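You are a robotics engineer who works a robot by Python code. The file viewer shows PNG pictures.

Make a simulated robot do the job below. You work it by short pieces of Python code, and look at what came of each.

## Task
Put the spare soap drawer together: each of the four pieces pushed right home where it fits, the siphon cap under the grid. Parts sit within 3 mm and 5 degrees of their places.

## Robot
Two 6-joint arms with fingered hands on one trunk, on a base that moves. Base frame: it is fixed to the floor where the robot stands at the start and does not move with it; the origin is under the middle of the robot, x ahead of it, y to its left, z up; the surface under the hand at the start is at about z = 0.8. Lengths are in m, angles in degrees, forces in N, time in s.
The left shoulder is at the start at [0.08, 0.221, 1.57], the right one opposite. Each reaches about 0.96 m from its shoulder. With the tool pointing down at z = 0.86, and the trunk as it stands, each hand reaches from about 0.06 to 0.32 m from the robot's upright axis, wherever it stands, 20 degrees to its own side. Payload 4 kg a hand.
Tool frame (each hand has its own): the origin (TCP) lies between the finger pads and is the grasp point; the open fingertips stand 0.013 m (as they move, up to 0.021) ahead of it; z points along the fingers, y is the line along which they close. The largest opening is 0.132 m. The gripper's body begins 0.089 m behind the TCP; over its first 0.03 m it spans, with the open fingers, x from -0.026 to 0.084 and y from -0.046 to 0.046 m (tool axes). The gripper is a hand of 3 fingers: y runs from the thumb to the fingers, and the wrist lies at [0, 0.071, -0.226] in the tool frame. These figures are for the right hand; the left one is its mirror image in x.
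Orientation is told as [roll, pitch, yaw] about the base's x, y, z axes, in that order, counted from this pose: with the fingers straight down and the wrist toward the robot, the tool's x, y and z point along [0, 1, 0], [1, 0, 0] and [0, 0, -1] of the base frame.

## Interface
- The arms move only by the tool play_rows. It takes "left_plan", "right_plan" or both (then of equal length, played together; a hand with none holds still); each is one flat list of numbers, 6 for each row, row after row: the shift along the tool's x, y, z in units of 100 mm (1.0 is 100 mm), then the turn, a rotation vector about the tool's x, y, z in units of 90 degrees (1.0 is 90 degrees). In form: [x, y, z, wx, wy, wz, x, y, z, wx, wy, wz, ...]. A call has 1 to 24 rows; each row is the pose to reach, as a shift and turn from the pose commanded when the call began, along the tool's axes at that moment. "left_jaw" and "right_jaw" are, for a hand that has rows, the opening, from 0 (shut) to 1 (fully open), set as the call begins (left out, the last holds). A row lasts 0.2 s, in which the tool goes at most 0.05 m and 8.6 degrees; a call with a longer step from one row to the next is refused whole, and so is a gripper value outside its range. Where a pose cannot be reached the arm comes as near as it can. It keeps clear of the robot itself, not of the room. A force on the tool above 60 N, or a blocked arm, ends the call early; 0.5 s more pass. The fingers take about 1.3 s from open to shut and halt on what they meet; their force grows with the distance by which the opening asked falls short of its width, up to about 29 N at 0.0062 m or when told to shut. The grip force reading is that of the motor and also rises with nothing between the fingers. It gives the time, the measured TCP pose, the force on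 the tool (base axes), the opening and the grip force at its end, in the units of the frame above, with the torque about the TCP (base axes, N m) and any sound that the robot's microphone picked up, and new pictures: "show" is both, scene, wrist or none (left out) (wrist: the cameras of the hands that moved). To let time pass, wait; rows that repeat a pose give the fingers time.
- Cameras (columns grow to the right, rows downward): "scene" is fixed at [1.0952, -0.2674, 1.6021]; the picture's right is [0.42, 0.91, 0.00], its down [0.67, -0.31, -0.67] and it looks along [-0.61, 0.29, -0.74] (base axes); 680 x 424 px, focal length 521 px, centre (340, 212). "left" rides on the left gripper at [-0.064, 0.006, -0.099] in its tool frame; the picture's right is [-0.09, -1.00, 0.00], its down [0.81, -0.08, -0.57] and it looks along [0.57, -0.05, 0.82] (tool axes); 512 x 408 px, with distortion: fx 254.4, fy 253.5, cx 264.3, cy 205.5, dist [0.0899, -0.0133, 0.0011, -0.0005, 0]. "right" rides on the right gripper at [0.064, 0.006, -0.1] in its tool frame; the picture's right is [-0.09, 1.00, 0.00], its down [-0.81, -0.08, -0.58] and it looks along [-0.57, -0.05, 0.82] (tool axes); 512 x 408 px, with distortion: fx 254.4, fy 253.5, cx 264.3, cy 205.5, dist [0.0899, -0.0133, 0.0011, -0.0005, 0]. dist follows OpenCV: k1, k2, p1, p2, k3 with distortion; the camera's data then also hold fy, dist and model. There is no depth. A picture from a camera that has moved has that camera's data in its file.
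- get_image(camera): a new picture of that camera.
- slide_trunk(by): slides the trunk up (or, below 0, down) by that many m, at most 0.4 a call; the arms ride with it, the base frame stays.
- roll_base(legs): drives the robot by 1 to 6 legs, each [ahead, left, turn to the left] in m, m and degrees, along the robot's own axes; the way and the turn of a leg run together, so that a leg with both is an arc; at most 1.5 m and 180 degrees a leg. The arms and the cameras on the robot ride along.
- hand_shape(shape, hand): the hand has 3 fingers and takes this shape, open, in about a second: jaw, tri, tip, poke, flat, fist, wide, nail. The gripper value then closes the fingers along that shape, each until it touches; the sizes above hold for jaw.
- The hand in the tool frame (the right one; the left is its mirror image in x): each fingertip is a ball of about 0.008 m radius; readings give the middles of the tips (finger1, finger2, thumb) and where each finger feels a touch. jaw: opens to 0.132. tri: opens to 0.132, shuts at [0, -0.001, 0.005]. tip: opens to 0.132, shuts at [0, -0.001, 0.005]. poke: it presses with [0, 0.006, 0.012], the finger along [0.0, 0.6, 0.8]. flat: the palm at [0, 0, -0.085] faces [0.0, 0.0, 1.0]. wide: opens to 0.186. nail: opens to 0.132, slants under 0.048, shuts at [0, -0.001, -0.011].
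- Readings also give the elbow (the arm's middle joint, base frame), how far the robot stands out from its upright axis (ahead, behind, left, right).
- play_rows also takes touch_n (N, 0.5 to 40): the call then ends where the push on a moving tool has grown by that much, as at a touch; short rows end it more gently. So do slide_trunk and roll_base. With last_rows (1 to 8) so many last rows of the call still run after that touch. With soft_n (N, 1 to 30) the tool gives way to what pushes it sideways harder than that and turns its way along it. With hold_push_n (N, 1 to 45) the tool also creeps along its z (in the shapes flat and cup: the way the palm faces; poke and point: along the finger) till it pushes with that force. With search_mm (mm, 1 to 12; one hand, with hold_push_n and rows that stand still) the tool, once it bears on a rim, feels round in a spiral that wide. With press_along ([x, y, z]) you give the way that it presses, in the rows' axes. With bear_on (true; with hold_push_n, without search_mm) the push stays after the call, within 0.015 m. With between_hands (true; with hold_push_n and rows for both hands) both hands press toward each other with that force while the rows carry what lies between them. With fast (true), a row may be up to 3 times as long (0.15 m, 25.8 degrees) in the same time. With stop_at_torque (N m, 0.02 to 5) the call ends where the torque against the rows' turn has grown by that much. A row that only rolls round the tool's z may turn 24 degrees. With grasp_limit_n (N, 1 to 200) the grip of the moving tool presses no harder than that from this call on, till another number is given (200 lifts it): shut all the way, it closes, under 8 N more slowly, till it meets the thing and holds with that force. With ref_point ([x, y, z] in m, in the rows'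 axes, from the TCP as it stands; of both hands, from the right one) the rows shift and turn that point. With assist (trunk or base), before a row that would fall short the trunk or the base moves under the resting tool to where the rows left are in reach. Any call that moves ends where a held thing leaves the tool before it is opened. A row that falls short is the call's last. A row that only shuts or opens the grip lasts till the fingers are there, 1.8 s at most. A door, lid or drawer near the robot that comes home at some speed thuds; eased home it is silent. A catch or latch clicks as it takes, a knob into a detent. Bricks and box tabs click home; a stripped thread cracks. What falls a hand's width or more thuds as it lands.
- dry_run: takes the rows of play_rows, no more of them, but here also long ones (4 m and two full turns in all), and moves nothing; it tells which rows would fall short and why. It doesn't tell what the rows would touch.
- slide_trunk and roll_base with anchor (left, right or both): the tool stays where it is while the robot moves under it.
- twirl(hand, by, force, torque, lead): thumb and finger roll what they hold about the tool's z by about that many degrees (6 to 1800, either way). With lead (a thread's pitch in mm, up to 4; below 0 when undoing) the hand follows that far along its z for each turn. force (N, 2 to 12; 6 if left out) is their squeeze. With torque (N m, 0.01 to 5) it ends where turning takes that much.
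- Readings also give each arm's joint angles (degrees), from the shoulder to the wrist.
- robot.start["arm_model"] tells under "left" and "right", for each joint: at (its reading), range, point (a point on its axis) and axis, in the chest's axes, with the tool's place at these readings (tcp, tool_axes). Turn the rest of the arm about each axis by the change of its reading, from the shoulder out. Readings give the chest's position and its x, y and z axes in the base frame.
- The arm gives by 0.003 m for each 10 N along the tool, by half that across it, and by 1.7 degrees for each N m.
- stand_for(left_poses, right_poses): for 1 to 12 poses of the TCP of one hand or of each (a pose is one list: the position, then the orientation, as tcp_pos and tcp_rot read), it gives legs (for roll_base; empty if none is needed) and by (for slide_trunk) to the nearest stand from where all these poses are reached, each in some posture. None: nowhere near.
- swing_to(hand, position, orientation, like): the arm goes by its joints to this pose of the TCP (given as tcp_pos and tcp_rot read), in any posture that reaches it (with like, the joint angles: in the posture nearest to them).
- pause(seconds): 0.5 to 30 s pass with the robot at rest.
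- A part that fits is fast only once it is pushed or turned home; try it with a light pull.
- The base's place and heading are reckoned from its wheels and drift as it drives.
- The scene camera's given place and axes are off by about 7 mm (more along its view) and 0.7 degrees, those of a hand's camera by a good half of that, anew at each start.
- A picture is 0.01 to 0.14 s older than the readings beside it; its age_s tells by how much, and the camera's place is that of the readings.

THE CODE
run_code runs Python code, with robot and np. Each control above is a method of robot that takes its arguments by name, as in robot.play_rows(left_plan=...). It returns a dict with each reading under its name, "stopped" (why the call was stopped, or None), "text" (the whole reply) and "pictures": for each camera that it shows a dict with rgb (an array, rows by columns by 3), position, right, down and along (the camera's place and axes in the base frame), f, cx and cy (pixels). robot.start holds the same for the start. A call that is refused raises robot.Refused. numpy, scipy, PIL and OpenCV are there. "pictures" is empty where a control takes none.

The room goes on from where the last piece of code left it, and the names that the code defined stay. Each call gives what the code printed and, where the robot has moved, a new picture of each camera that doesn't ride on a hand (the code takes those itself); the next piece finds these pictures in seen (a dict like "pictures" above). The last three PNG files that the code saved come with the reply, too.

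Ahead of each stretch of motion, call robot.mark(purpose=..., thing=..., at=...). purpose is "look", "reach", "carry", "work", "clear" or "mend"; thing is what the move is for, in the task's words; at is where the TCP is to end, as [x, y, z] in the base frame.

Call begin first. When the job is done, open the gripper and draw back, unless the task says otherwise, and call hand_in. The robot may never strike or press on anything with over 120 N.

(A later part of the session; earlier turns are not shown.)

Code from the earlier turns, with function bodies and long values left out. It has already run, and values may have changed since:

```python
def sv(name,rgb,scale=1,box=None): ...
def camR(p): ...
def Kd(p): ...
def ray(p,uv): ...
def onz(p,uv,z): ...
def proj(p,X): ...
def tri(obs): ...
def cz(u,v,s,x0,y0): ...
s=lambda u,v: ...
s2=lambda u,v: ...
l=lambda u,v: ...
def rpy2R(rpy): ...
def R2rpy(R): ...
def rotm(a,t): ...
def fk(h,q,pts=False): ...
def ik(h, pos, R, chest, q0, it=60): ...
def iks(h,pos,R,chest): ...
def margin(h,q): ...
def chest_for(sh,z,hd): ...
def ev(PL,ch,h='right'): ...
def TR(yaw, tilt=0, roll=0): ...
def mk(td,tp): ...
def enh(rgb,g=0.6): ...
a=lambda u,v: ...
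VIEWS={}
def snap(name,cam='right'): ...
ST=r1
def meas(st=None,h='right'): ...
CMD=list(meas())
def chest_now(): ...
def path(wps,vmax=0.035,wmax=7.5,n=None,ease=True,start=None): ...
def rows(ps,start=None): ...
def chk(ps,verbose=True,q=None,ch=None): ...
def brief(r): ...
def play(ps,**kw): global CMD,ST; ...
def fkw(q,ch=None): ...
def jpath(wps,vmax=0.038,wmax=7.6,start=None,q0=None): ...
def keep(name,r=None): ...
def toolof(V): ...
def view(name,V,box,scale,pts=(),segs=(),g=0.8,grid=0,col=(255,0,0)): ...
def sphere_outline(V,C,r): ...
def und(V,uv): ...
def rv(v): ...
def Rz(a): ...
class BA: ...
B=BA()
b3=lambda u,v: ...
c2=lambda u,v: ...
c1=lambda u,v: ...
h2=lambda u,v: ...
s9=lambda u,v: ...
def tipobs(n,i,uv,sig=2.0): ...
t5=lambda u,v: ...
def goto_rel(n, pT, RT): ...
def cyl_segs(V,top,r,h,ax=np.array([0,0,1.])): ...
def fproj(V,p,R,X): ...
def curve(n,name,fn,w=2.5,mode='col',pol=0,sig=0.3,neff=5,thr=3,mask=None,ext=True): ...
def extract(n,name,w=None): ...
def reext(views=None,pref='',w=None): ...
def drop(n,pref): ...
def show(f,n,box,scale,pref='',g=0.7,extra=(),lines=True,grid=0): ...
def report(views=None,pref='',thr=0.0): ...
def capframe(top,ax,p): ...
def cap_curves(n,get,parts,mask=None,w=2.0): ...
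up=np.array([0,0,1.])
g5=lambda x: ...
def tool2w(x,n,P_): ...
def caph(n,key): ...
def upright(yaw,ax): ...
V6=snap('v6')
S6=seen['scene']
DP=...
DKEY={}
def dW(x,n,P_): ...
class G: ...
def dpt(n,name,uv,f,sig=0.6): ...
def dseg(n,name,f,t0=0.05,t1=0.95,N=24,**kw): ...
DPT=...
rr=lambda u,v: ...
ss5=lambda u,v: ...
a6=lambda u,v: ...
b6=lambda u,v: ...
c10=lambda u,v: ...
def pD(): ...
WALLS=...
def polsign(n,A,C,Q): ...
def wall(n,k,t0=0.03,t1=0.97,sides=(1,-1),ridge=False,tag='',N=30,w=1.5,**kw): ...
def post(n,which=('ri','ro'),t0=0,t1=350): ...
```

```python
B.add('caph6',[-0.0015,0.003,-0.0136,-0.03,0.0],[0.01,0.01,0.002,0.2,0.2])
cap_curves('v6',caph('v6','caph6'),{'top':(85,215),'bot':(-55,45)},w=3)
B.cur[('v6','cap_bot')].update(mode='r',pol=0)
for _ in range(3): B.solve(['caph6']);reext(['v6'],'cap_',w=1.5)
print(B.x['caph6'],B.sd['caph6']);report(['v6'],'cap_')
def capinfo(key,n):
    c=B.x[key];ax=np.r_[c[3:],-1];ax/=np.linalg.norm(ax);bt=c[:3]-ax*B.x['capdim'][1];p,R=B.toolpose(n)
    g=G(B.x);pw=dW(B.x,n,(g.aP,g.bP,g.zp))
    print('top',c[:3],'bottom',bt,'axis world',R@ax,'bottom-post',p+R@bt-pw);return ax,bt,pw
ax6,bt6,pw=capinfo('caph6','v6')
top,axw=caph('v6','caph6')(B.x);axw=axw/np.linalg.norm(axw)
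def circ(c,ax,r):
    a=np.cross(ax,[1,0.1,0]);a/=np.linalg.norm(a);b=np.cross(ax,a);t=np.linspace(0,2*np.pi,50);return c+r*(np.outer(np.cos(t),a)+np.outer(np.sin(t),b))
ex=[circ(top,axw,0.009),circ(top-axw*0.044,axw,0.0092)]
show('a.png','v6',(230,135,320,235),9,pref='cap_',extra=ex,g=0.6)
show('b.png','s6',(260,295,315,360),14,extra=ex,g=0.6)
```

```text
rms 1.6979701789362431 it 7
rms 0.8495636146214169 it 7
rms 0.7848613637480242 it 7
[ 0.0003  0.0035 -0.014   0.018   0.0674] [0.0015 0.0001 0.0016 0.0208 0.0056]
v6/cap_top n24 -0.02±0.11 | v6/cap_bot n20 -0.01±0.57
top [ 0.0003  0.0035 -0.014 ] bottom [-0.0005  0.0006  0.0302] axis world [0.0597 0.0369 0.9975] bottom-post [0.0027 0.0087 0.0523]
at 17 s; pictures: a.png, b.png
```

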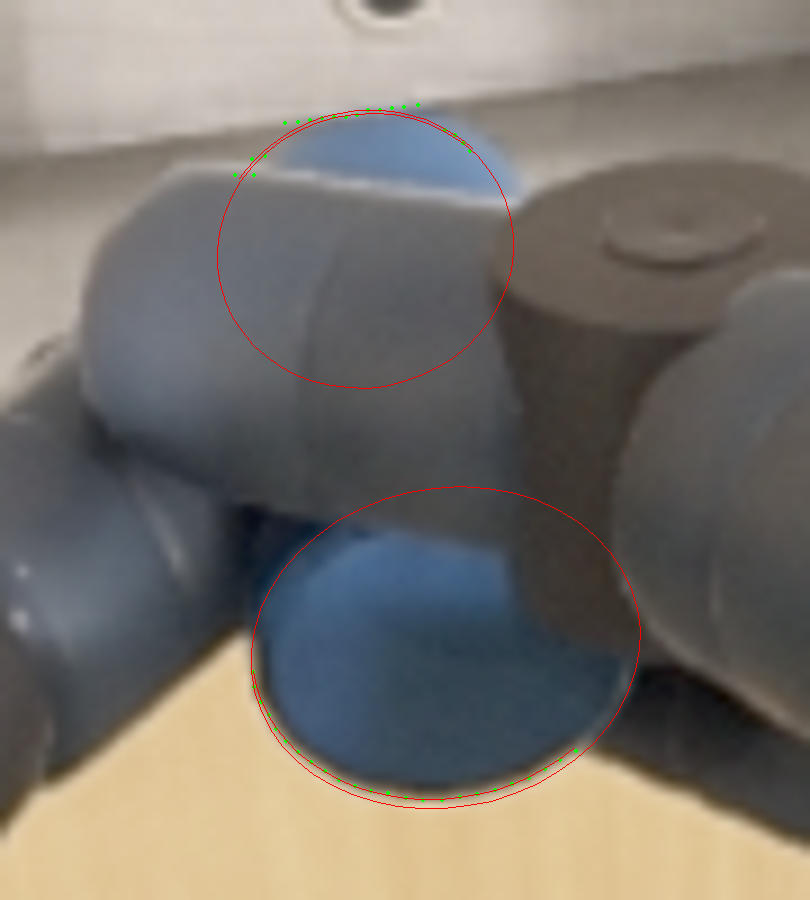

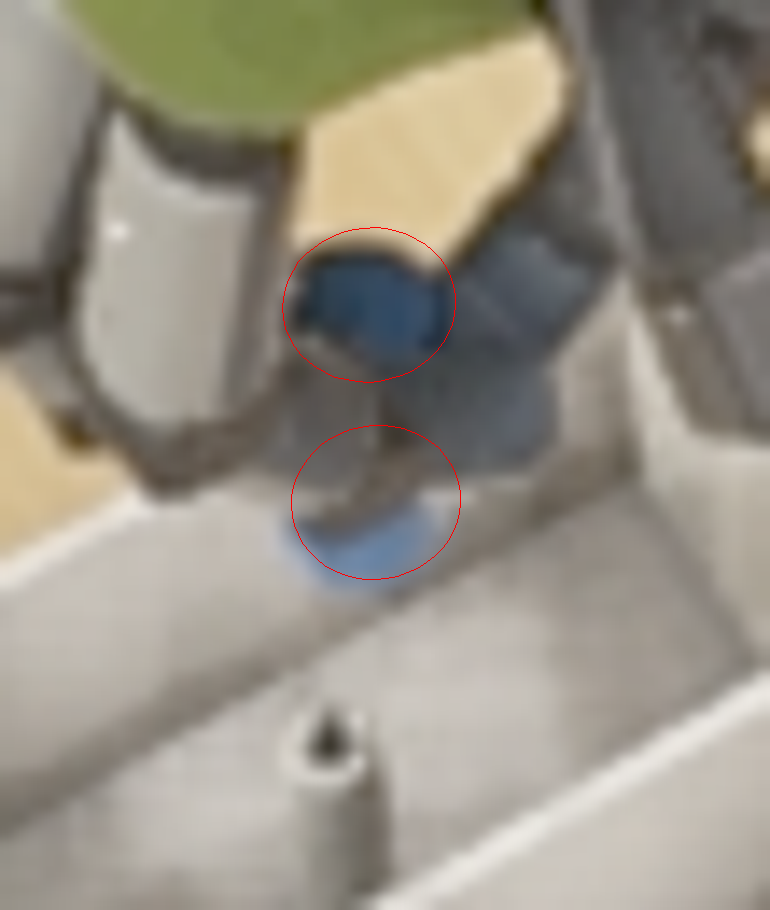

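```python
B.x['caph6']=np.array([0.0,0.0035,-0.014,0.015,0.02])
cap_curves('v6',caph('v6','caph6'),{'top':(85,215),'bot':(-62,42)},w=2)
B.cur[('v6','cap_bot')].update(mode='r',pol=polsign('v6',*B.cur[('v6','cap_bot')]['fn'](B.x,B.cam('v6')[0])[[11,12]],top-axw*0.044)*-1)
extract('v6','cap_bot')
for _ in range(3): B.solve(['caph6']);reext(['v6'],'cap_',w=1.0)
ax6,bt6,pw=capinfo('caph6','v6')
cap_curves('s6',caph('v6','caph6'),{'top':(140,225),'bot':(-55,55)},w=2.2)
B.cur[('s6','cap_bot')].update(mode='r',pol=B.cur[('v6','cap_bot')]['pol']);extract('s6','cap_bot')
B.obs['flat']=(None,lambda x,p,R:np.array([(x['m1'][2]-x['m2'][2])/0.0005,(x['m2'][2]-x['m3'][2])/0.0005,(x['m3'][2]-x['m4'][2])/0.0005,(x['cap0'][2]-x['capdim'][1]-x['m2'][2])/0.0005,(x['t1'][2]-x['Dzb'][0])/0.0005,(x['Dzf'][0]-x['Dzb'][0]-0.003)/0.0007]))
for _ in range(3): B.solve();reext(['v6','s6'],'cap_',w=1.0)
pD();print(B.x['mount'],B.x['d_v6'],B.x['capdim'],B.x['m2'],B.x['t1']);print(B.x['caph6'],B.sd['caph6'],B.sd['Dzt']);report(['v6','s6'],'cap_')
ax6,bt6,pw=capinfo('caph6','v6')
show('a.png','v6',(230,135,320,235),9,pref='cap_',g=0.6)
show('b.png','s6',(260,295,315,360),14,g=0.6)
```

```text
rms 0.9945552201221873 it 7
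rms 0.4552956151242107 it 5
rms 0.5125491308078401 it 6
top [-0.0005  0.0033 -0.0132] bottom [-0.0006  0.0026  0.0311] axis world [0.0378 0.0849 0.9957] bottom-post [0.0028 0.0065 0.0516]
rms 0.5712053031595246 it 7
rms 0.5233225368924825 it 7
rms 0.5244254354623787 it 7
{'zt': np.float64(859.8), 'zf': np.float64(805.7), 'zp': np.float64(842.3), 'zr': np.float64(856.9), 'aN': np.float64(-60.1), 'aF': np.float64(60.5), 'aP': np.float64(-30.1), 'fN': np.float64(-69.0), 'fF': np.float64(69.3), 'bC': np.float64(-119.4), 'bF': np.float64(-229.2), 'bP': np.float64(-58.2), 'bS': np.float64(-68.3), 't': np.float64(2.7), 'tf': np.float64(2.5), 'rt': np.float64(2.6), 'rg': np.float64(4.1), 'rd': np.float64(4.3), 'ro': np.float64(4.8), 'ri': np.float64(3.4), 'zb': np.float64(802.6)} [ 0.7182 -0.1246  0.146 ] 8.362382339964698
[-0.0015 -0.0026  0.0002  0.0007 -0.0056  0.0006] [-0.0001  0.0005 -0.0002  0.0015 -0.0007  0.0003] [0.0093 0.0442 0.0016] [0.6592 0.3766 0.8107] [0.3778 0.4174 0.8025]
[ 0.0008  0.0036 -0.0144  0.0232  0.0253] [0.001  0.0005 0.0012 0.0131 0.0056] [0.0015]
v6/cap_top n24 -0.05±0.15 | v6/cap_bot n16 -0.07±0.38 | s6/cap_top n24 0.29±0.44 | s6/cap_bot n17 0.31±0.33
top [ 0.0008  0.0036 -0.0144] bottom [-0.0002  0.0025  0.0297] axis world [0.0585 0.0782 0.9952] bottom-post [0.004  0.0072 0.0548]
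at 17 s; pictures: a.png, b.png
```

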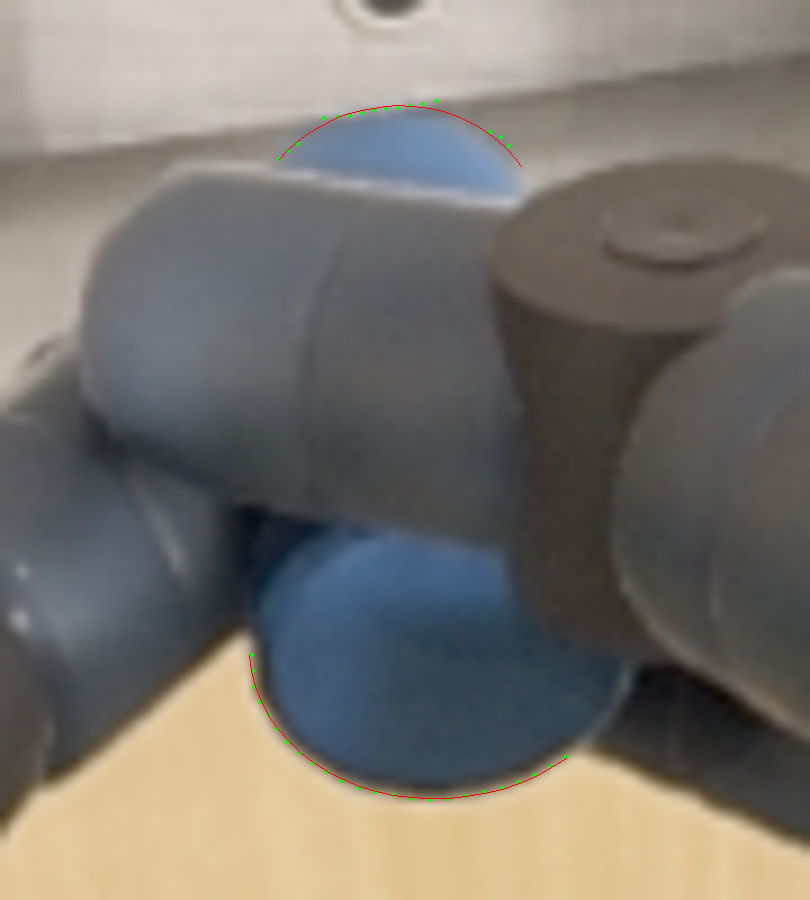

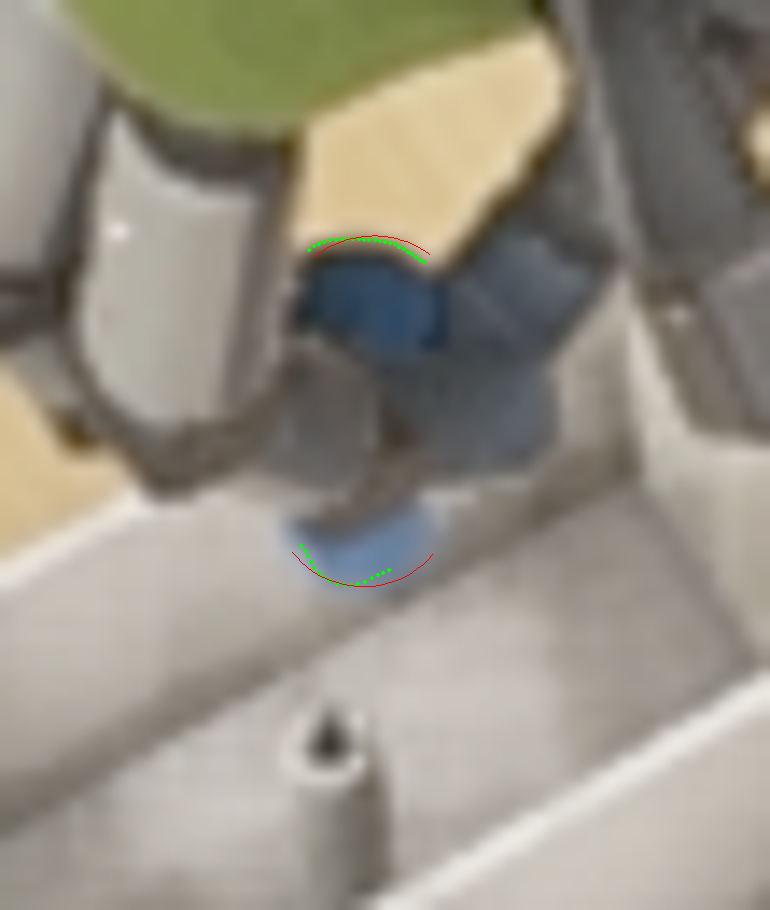

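```python
Rcap=upright(-82,ax6);print(R2rpy(Rcap))
tgt=pw+[0,0,0.007]-Rcap@bt6
g=goto_rel('v6',tgt,Rcap);print(tgt,g[0])
ps=path([(g[0]+[0,0,0.02],g[1]),g],vmax=0.02,wmax=4)
r=play(ps)
V7=snap('v7');B.addview('v7');VIEWS['s7']=robot.get_image(camera='scene')['pictures']['scene']
print(ST['right_fingertips'],toolof(V7)[0],R2rpy(toolof(V7)[1]),CMD[0])
sv('a.png',enh(V7['rgb'],0.8),2.4)
view('b.png',V7,(230,125,320,235),9)
```

```text
[  1.3311  -1.4487 -82.0168]
[ 0.696  -0.1834  0.8789] [ 0.6965 -0.1812  0.8777]
{'stopped': None, 'time_s': 18.7, 'right_tcp_pos': [0.6941, -0.1856, 0.88], 'right_tcp_rot': [1.5, -1.3, -81.9], 'right_wrist_force': [0.6, -0.1, -0.4], 'right_moment': [0.03, -0.01, -0.01], 'right_finger_gap': 0.0058, 'right_gripper_force': 13.1, 'right_joint angles': [69.8, 10.4, 0.0, 75.9, 35.4, -102.7, 64.7]}
{'right_touch': [None, [-0.0098, 0.0104, 0.005], [-0.0027, -0.0062, 0.004]], "right joints allow a turn about the tool's z of": [100.0, -30.0]}
[[0.0115, -0.005, -0.0011], [-0.0115, 0.0143, 0.0056], [0.0002, -0.0116, 0.0039]] [ 0.6943 -0.1857  0.8781] [  1.4446  -1.3107 -82.0615] [ 0.6965 -0.1812  0.8777]
at 19 s; pictures: scene, a.png, b.png
```

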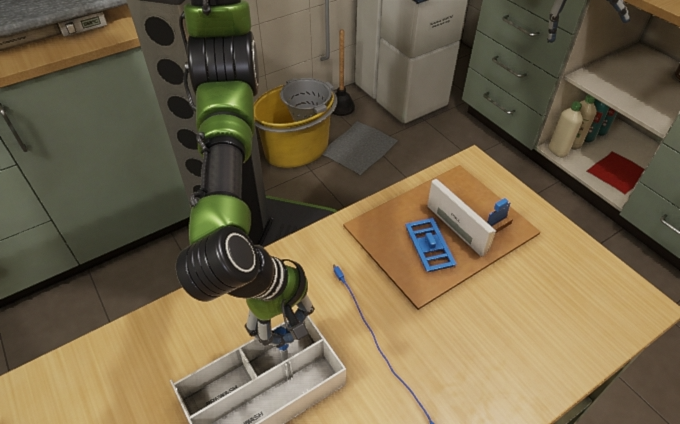

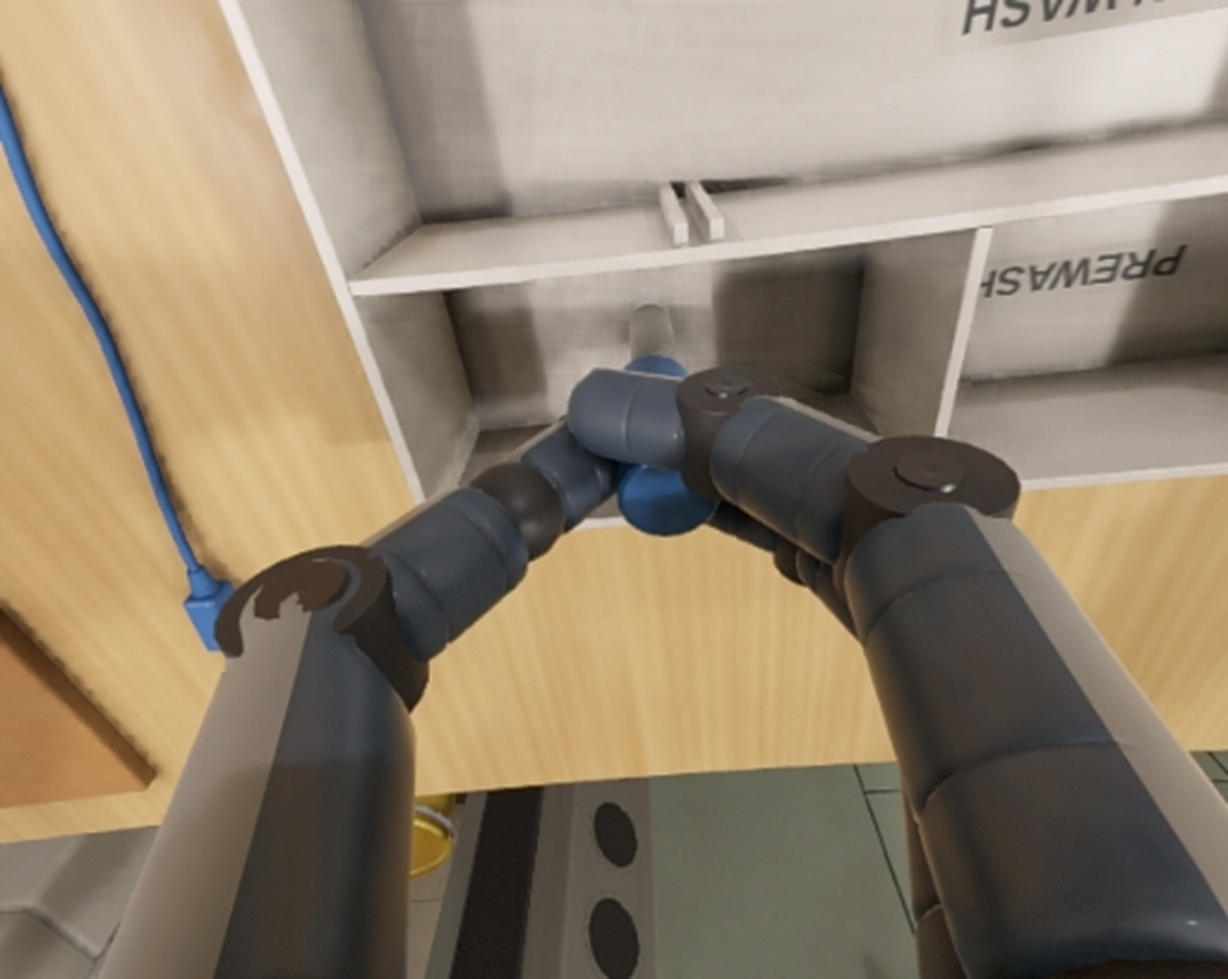

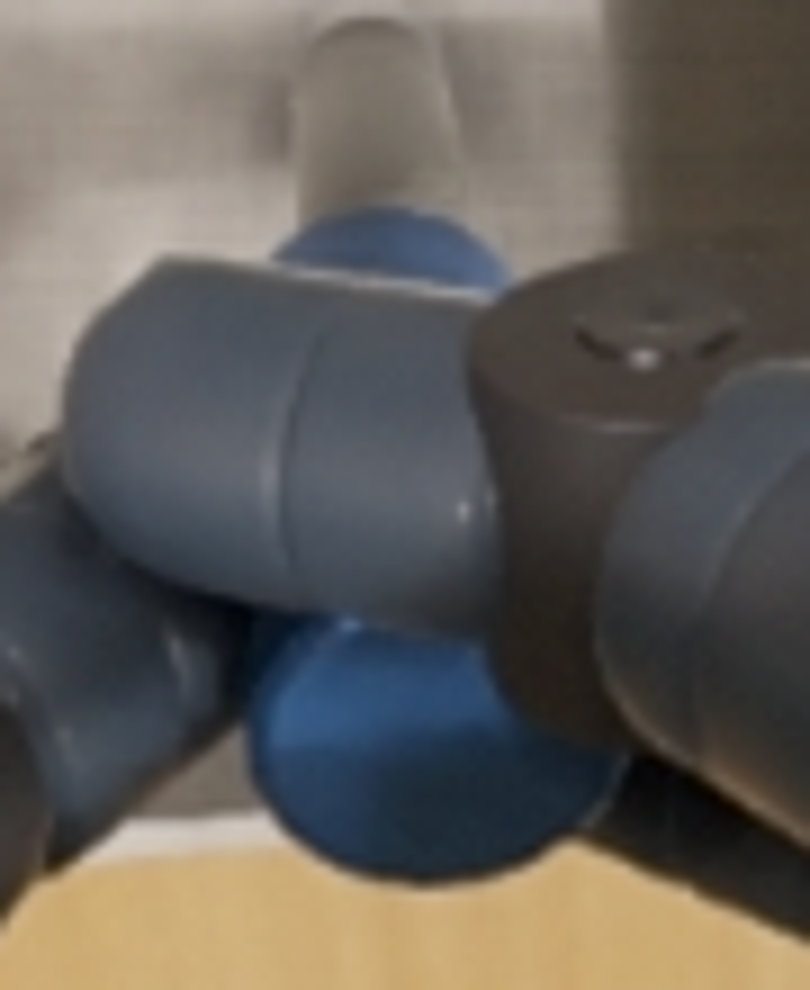

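```python
h24=lambda u,v:cz(u,v,2.4,0,0)
for k,uv in dict(mid=(343,290),rib1=(680,233),rib2=(716,228),crossM=(987,220)).items(): dpt('v7',k,h24(*uv),DPT[k],1.0)
B.solve(['d_v7'])
wall('v7','M',0.02,0.7,w=2.5);wall('v7','B',0.17,0.85,w=2.5);wall('v7','C',0.25,0.92,w=2.5);wall('v7','N',0.62,0.82,w=2.5,N=14);wall('v7','N',0.19,0.21,w=2.5,N=5,tag='b',neff=2)
B.solve(['d_v7']);reext(['v7'],w=1.5)
wall('v7','r1',0.25,0.8,N=5,neff=2);wall('v7','r2',0.25,0.8,N=5,neff=2)
for k in ['mid','crossM']: B.obs.pop(('v7','dp_'+k))
B.add('caph7',B.x['caph6']);B.obs['tie7']=(None,lambda x,p,R:(x['caph7']-x['caph6'])/np.array([4e-4,4e-4,3e-4,0.02,0.02]))
cap_curves('v7',caph('v7','caph7'),{'top':(95,215),'bot':(-55,45)},w=2)
B.cur[('v7','cap_bot')].update(mode='r',pol=B.cur[('v6','cap_bot')]['pol']);extract('v7','cap_bot')
for _ in range(3): B.solve();reext(['v7'],w=1.2)
pD();print(B.x['mount'],B.x['d_v6'],B.x['d_v7']);print(B.x['caph7'],B.sd['caph7'],B.sd['Dzt']);report(['v7'])
ax7,bt7,pw=capinfo('caph7','v7');print(B.toolpose('v7')[0],B.toolpose('v6')[0])
g_=G(B.x)
ex=[circ(pw,up,g_.ro),circ(pw-[0,0,g_.zp-g_.zf],up,g_.ro)]
show('a.png','v7',(130,20,450,235),3.6,extra=ex)
show('b.png','v7',(230,115,320,235),8,pref='cap_',extra=ex)
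top,axw=caph('v7','caph7')(B.x)
show('c.png','s7',(255,305,315,370),14,extra=ex+[circ(top,axw,0.009),circ(top-axw*0.044,axw,0.0092)],g=0.6)
```

```text
rms 0.8178554901123692 it 5
rms 0.44252610240441675 it 4
rms 0.4949157778396906 it 7
rms 0.4941741382012495 it 7
rms 0.49416423677114435 it 7
{'zt': np.float64(859.0), 'zf': np.float64(804.7), 'zp': np.float64(841.5), 'zr': np.float64(856.3), 'aN': np.float64(-60.3), 'aF': np.float64(60.7), 'aP': np.float64(-30.1), 'fN': np.float64(-69.1), 'fF': np.float64(69.5), 'bC': np.float64(-119.7), 'bF': np.float64(-229.7), 'bP': np.float64(-58.3), 'bS': np.float64(-68.4), 't': np.float64(2.7), 'tf': np.float64(2.5), 'rt': np.float64(2.6), 'rg': np.float64(4.1), 'rd': np.float64(4.5), 'ro': np.float64(4.8), 'ri': np.float64(3.4), 'zb': np.float64(801.5)} [ 0.7177 -0.1256  0.1451] 8.312376081585784
[-0.0016 -0.0026  0.0003  0.0011 -0.0048  0.0014] [-0.0004 -0.0006 -0.0005  0.0007 -0.0002  0.0002] [ 0.0004  0.0011  0.0002  0.0015 -0.0015  0.    ]
[ 0.0008  0.0033 -0.0141  0.0442  0.0428] [0.001  0.0005 0.0012 0.013  0.0054] [0.0013]
v7/d_M+ n29 -0.07±0.19 | v7/d_M- n29 -0.04±0.34 | v7/d_B+ n29 -0.04±0.10 | v7/d_B- n29 0.03±0.15 | v7/d_C+ n30 -0.07±0.16 | v7/d_C- n30 0.06±0.14 | v7/d_N+ n11 0.17±0.09 | v7/d_N- n12 -0.20±0.12 | v7/d_Nb+ n4 -0.10±0.06 | v7/d_Nb- n4 0.04±0.17 | v7/d_r1+ n5 0.07±0.08 | v7/d_r1- n5 -0.02±0.04 | v7/d_r2+ n5 -0.04±0.05 | v7/d_r2- n5 -0.01±0.02 | v7/cap_top n24 0.00±0.09 | v7/cap_bot n23 -0.00±0.12
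top [ 0.0008  0.0033 -0.0141] bottom [-0.0011  0.0014  0.0301] axis world [ 0.0195 -0.0187  0.9996] bottom-post [-0.0017  0.001   0.0077]
[ 0.6946 -0.1845  0.8792] [ 0.7013 -0.1749  0.9261]
at 19 s; pictures: a.png, b.png, c.png
```

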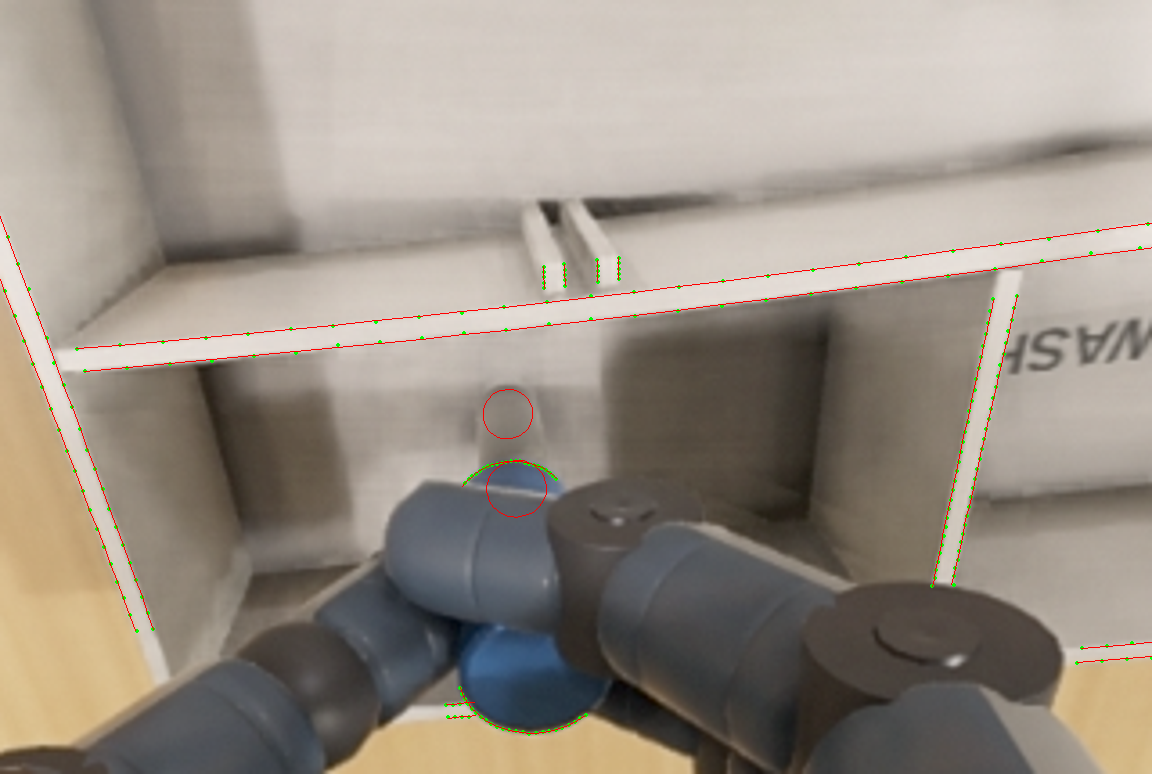

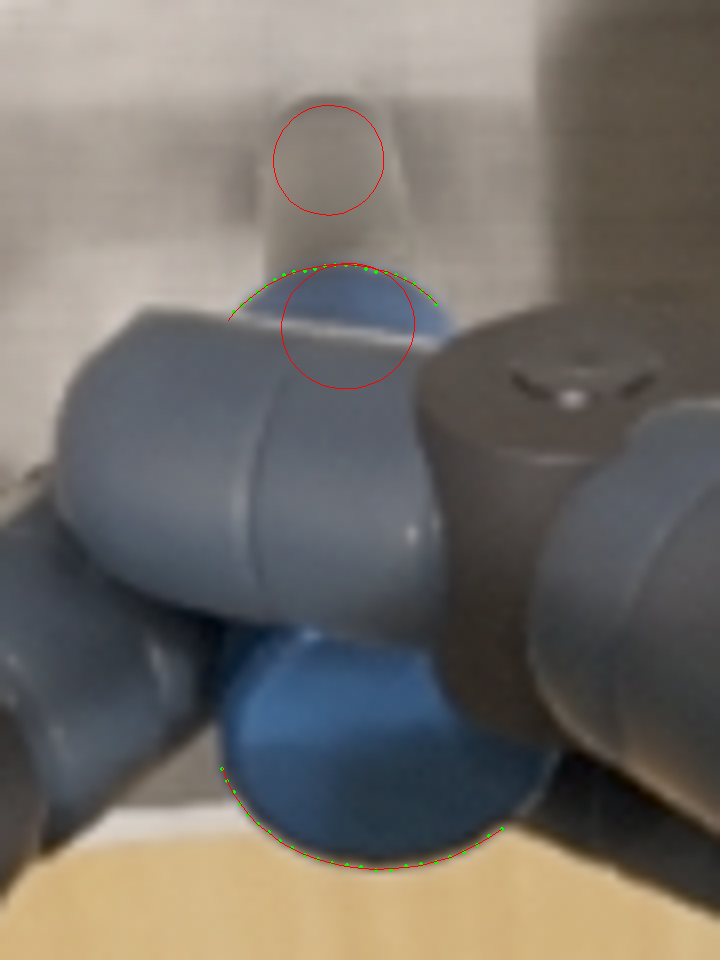

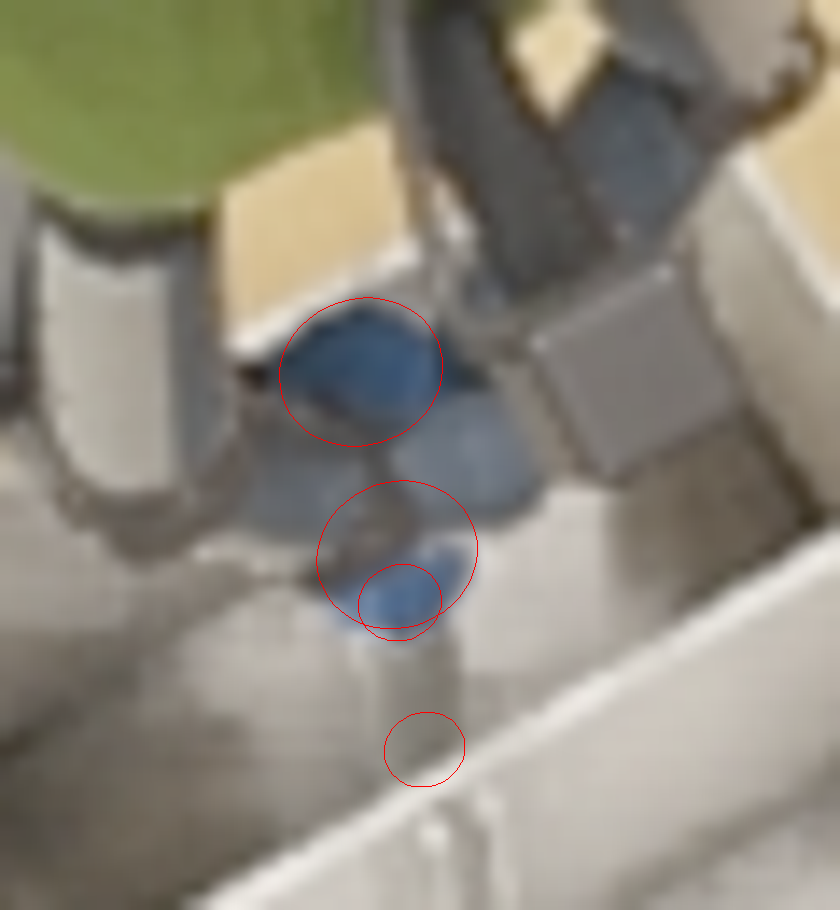

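```python
Rcap=upright(-82,ax7*0.7+ax6*0.3)
tgt=pw+[-0.0003,0,0.0]-Rcap@bt7
gc=goto_rel('v7',tgt,Rcap);print(gc[0]-CMD[0])
hs=[0.0055,0.004,0.0025,0.001,-0.0005,-0.002,-0.0035,-0.006,-0.010,-0.014,-0.018,-0.022,-0.025,-0.027,-0.029,-0.0305,-0.032,-0.0335,-0.035,-0.0365,-0.038,-0.0395]
ps=[(gc[0]+[0,0,h],gc[1]) for h in hs]
zc0=B.toolpose('v7')[0][2]-0.0077
r=play(ps,touch_n=4)
print(r['text'][:300]);print('depth',zc0-r['right_tcp_pos'][2],ST['right_fingertips'])
V8=snap('v8');B.addview('v8')
sv('a.png',enh(V8['rgb'],0.8),2.4)
view('b.png',V8,(230,125,320,235),9)
```

```text
[ 0.001  -0.0006 -0.0077]
{'stopped': "stopped in row 20 (right hand): the force on the tool changed by as much as was asked; the commanded pose now lies on the row's line, as far along as the tool got", 'time_s': 23.1, 'right_tcp_pos': [0.6967, -0.1848, 0.8415], 'right_tcp_rot': [1.9, -2.2, -82.1], 'right_wrist_force': [-0.6, -0.5, 1.1], 'right_moment': [0.02, 0.05, -0.02], 'right_finger_gap': 0.0044, 'right_gripper_force': 24.9, 'right_joint angles': [69.4, 11.7, 0.0, 67.8, 34.1, -96.2, 60.7]}
{'right_touch': [None, [-0.0103, 0.0107, 0.0052], [-0.0005, -0.0062, 0.0033]], "right joints allow a turn about the tool's z of": [100.0, -240.0], 'stopped in row 20 (right hand)': "the force on the tool changed by as much as was asked; the commanded pose now lies on the row's line, as far along as the tool got"}
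time_s: 23.1
left_tcp_pos: [0.3551, 0.6772, 1.0342]
left_tcp_rot: [0.1, -28.5, 50.3]
left_wrist_force: [-0.2, 0.6, 0.5]
left_moment: [-0.01, 0.0, 0.01]
left_finger_gap: 0.1321
left_gripper_force: 0.1
left_shape: jaw
left_fingertips: [[-0.0117, 0.0745, 0.0053], [0.012, 0.0739, 0.0044], [-0.0003, -0.0
depth 0.030026229337103416 [[0.0123, -0.0058, -0.0013], [-0.0115, 0.0143, 0.0056], [0.0002, -0.0116, 0.0039]]
at 23 s; pictures: scene, a.png, b.png
```

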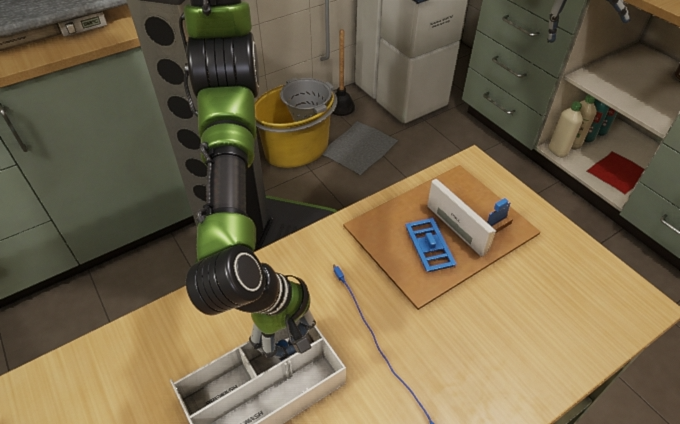

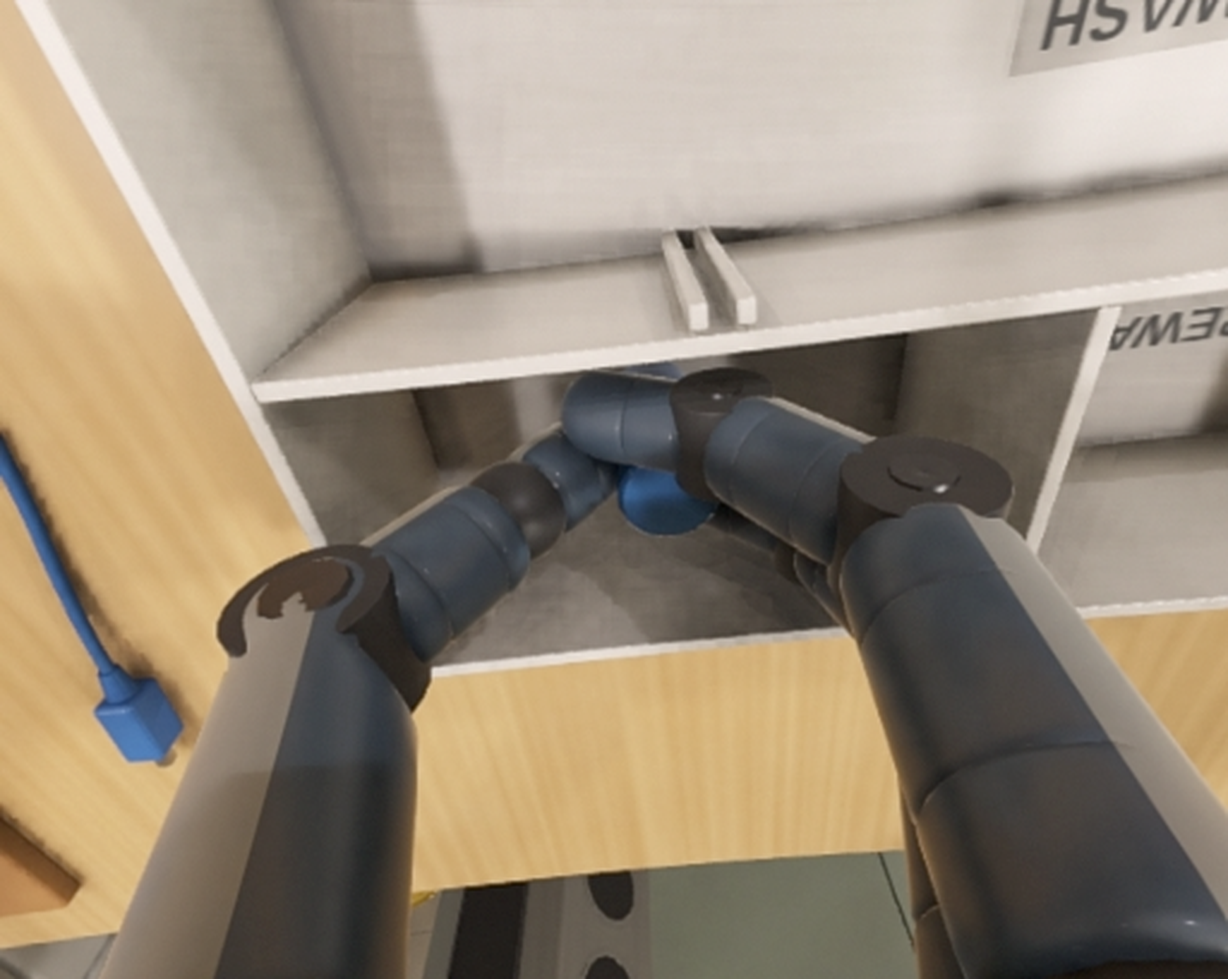

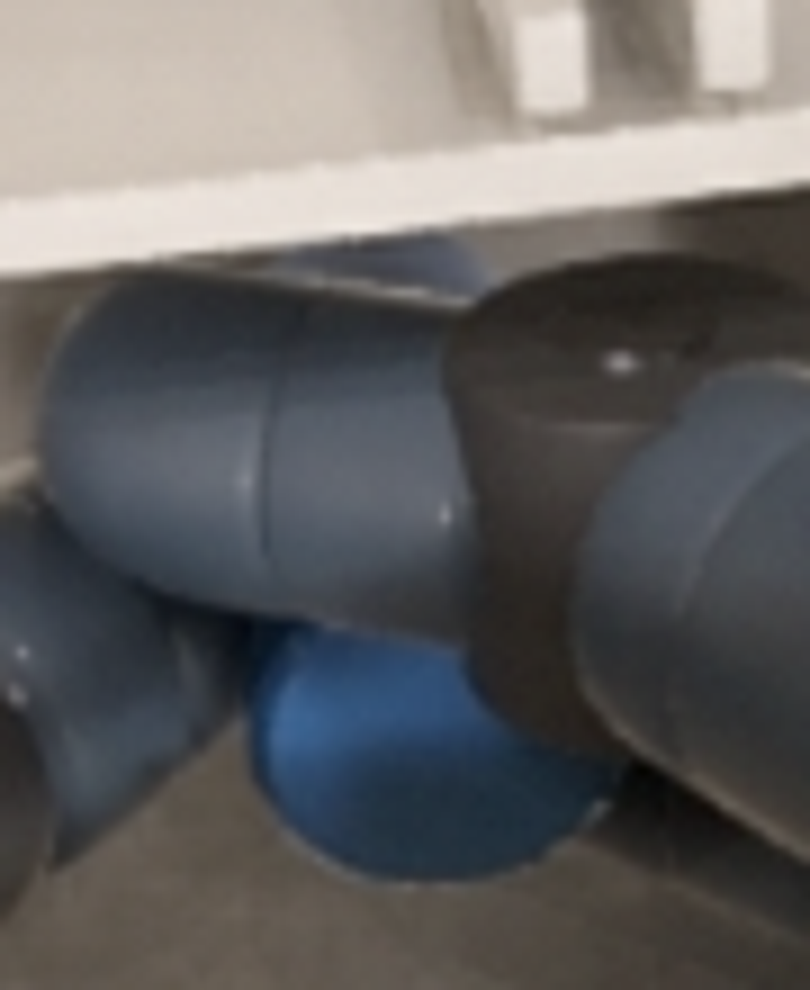

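```python
robot.mark(purpose='work',thing='siphon cap',at=[0.696,-0.184,0.836])
p0,Rc0=CMD[0].copy(),CMD[1]
ps=[(p0+[0,0,-0.0012*(i+1)],Rc0) for i in range(12)]
r=play(ps,touch_n=18)
print('depth',zc0-r['right_tcp_pos'][2],ST['right_fingertips'])
V9=snap('v9');B.addview('v9');print(toolof(V8)[0],toolof(V9)[0])
sv('a.png',enh(V9['rgb'],0.8),2.4)
view('b.png',V9,(230,125,320,235),9)
```

```text
{'stopped': "stopped in row 12 (right hand): the force on the tool changed by as much as was asked; the commanded pose now lies on the row's line, as far along as the tool got", 'time_s': 26.0, 'right_tcp_pos': [0.6978, -0.1846, 0.8368], 'right_tcp_rot': [1.6, -2.4, -82.0], 'right_wrist_force': [-0.2, 1.9, 2.6], 'right_moment': [-0.11, 0.11, -0.03], 'right_finger_gap': 0.0062, 'right_gripper_force': 29.4, 'right_joint angles': [69.2, 12.1, 0.0, 66.7, 33.9, -95.5, 60.5]}
{'right_touch': [[0.0055, 0.0102, -0.0108], [-0.0094, 0.0128, 0.0056], [-0.0011, -0.0036, 0.0019]], "right joints allow a turn about the tool's z of": [100.0, -240.0], 'heard': 'snap', 'stopped in row 12 (right hand)': "the force on the tool changed by as much as was asked; the commanded pose now lies on the row's line, as far along as the tool got"}
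depth 0.034726229337103454 [[0.012, -0.0079, -0.0021], [-0.0121, 0.0167, 0.0067], [0.0003, -0.0082, 0.0014]]
[ 0.6965 -0.1847  0.8413] [ 0.6986 -0.1847  0.8364]
at 26 s; pictures: scene, a.png, b.png
```

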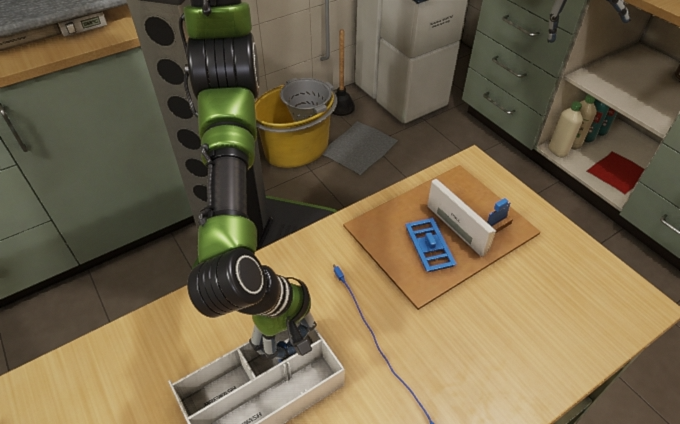

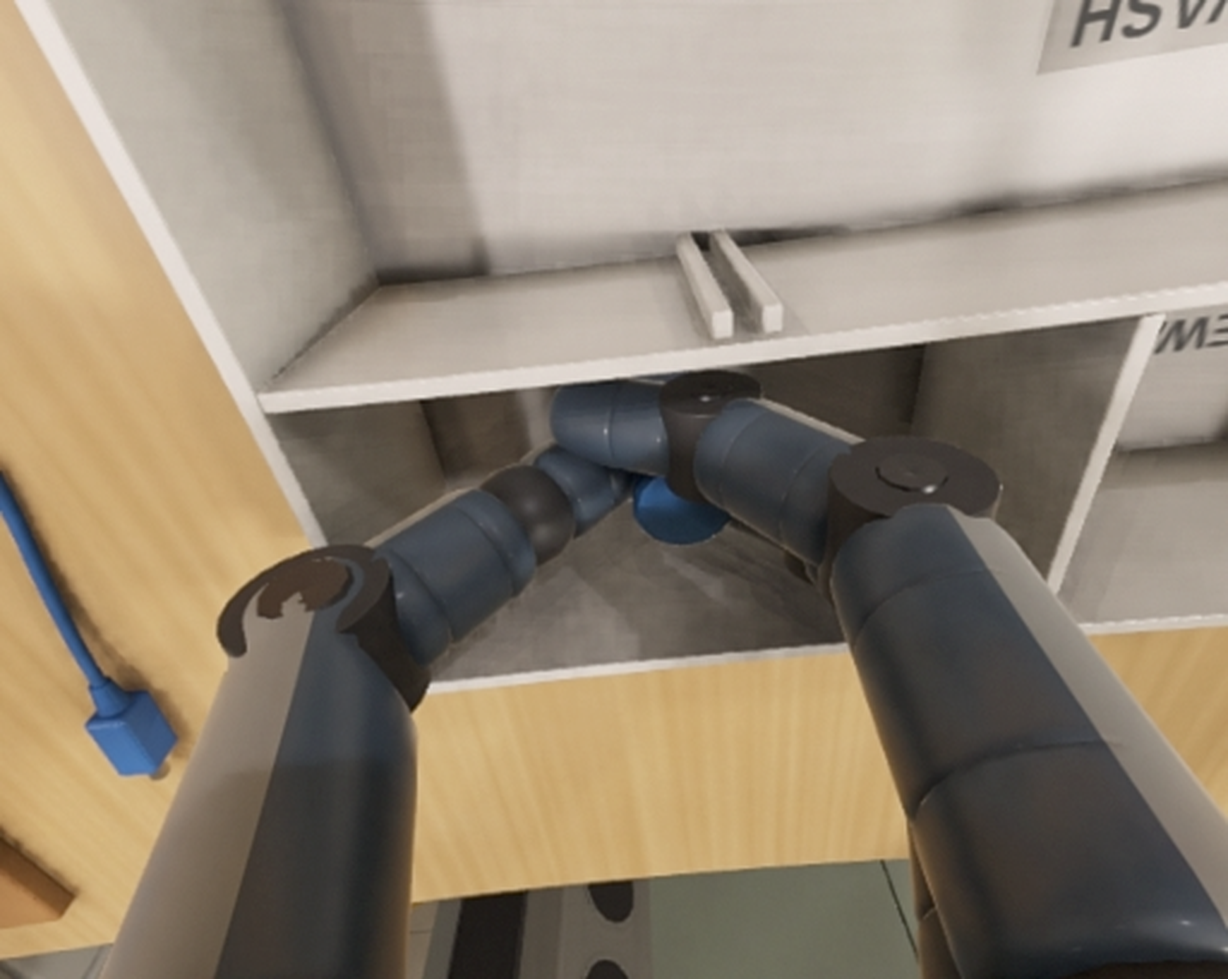

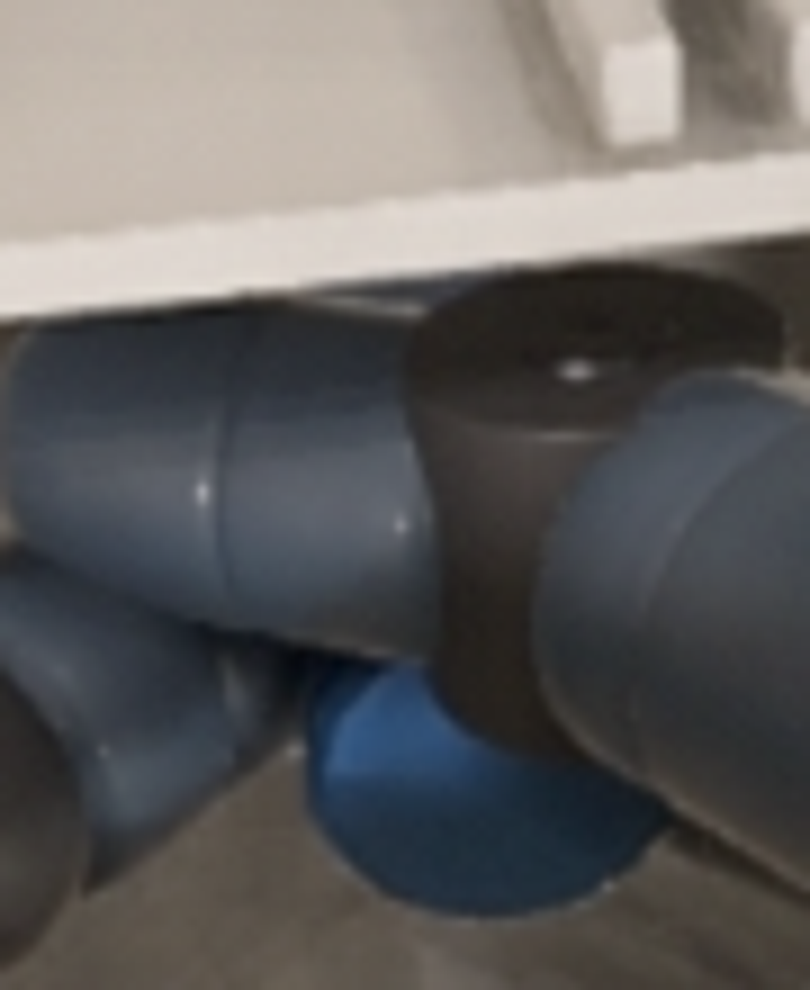

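```python
p0,Rc0=CMD[0].copy(),CMD[1]
ps=[(p0+[0,0,h],Rc0) for h in [0.001,0.002,0.003,0.003,0.003]]
r=play(ps,touch_n=6)
V10=snap('v10');B.addview('v10');print(toolof(V10)[0],ST['right_fingertips'])
sv('a.png',enh(V10['rgb'],0.8),2.4)
```

```text
{'stopped': None, 'time_s': 27.2, 'right_tcp_pos': [0.6973, -0.1851, 0.839], 'right_tcp_rot': [1.9, -2.4, -82.0], 'right_wrist_force': [-0.8, 0.0, -0.8], 'right_moment': [-0.11, 0.04, 0.04], 'right_finger_gap': 0.0043, 'right_gripper_force': 20.4, 'right_joint angles': [69.4, 11.9, 0.0, 67.2, 33.9, -95.8, 60.5]}
{'left_mean force': [0.01, 0.0, -0.11], 'right_mean force': [-0.02, 0.37, -0.68], 'right_touch': [None, [-0.0089, 0.0133, 0.0067], [-0.0018, -0.003, 0.0025]], "right joints allow a turn about the tool's z of": [100.0, -240.0]}
[ 0.6973 -0.1849  0.8383] [[0.0122, -0.0061, -0.0017], [-0.0121, 0.018, 0.0071], [-0.0003, -0.0084, 0.0022]]
at 27 s; pictures: scene, a.png
```

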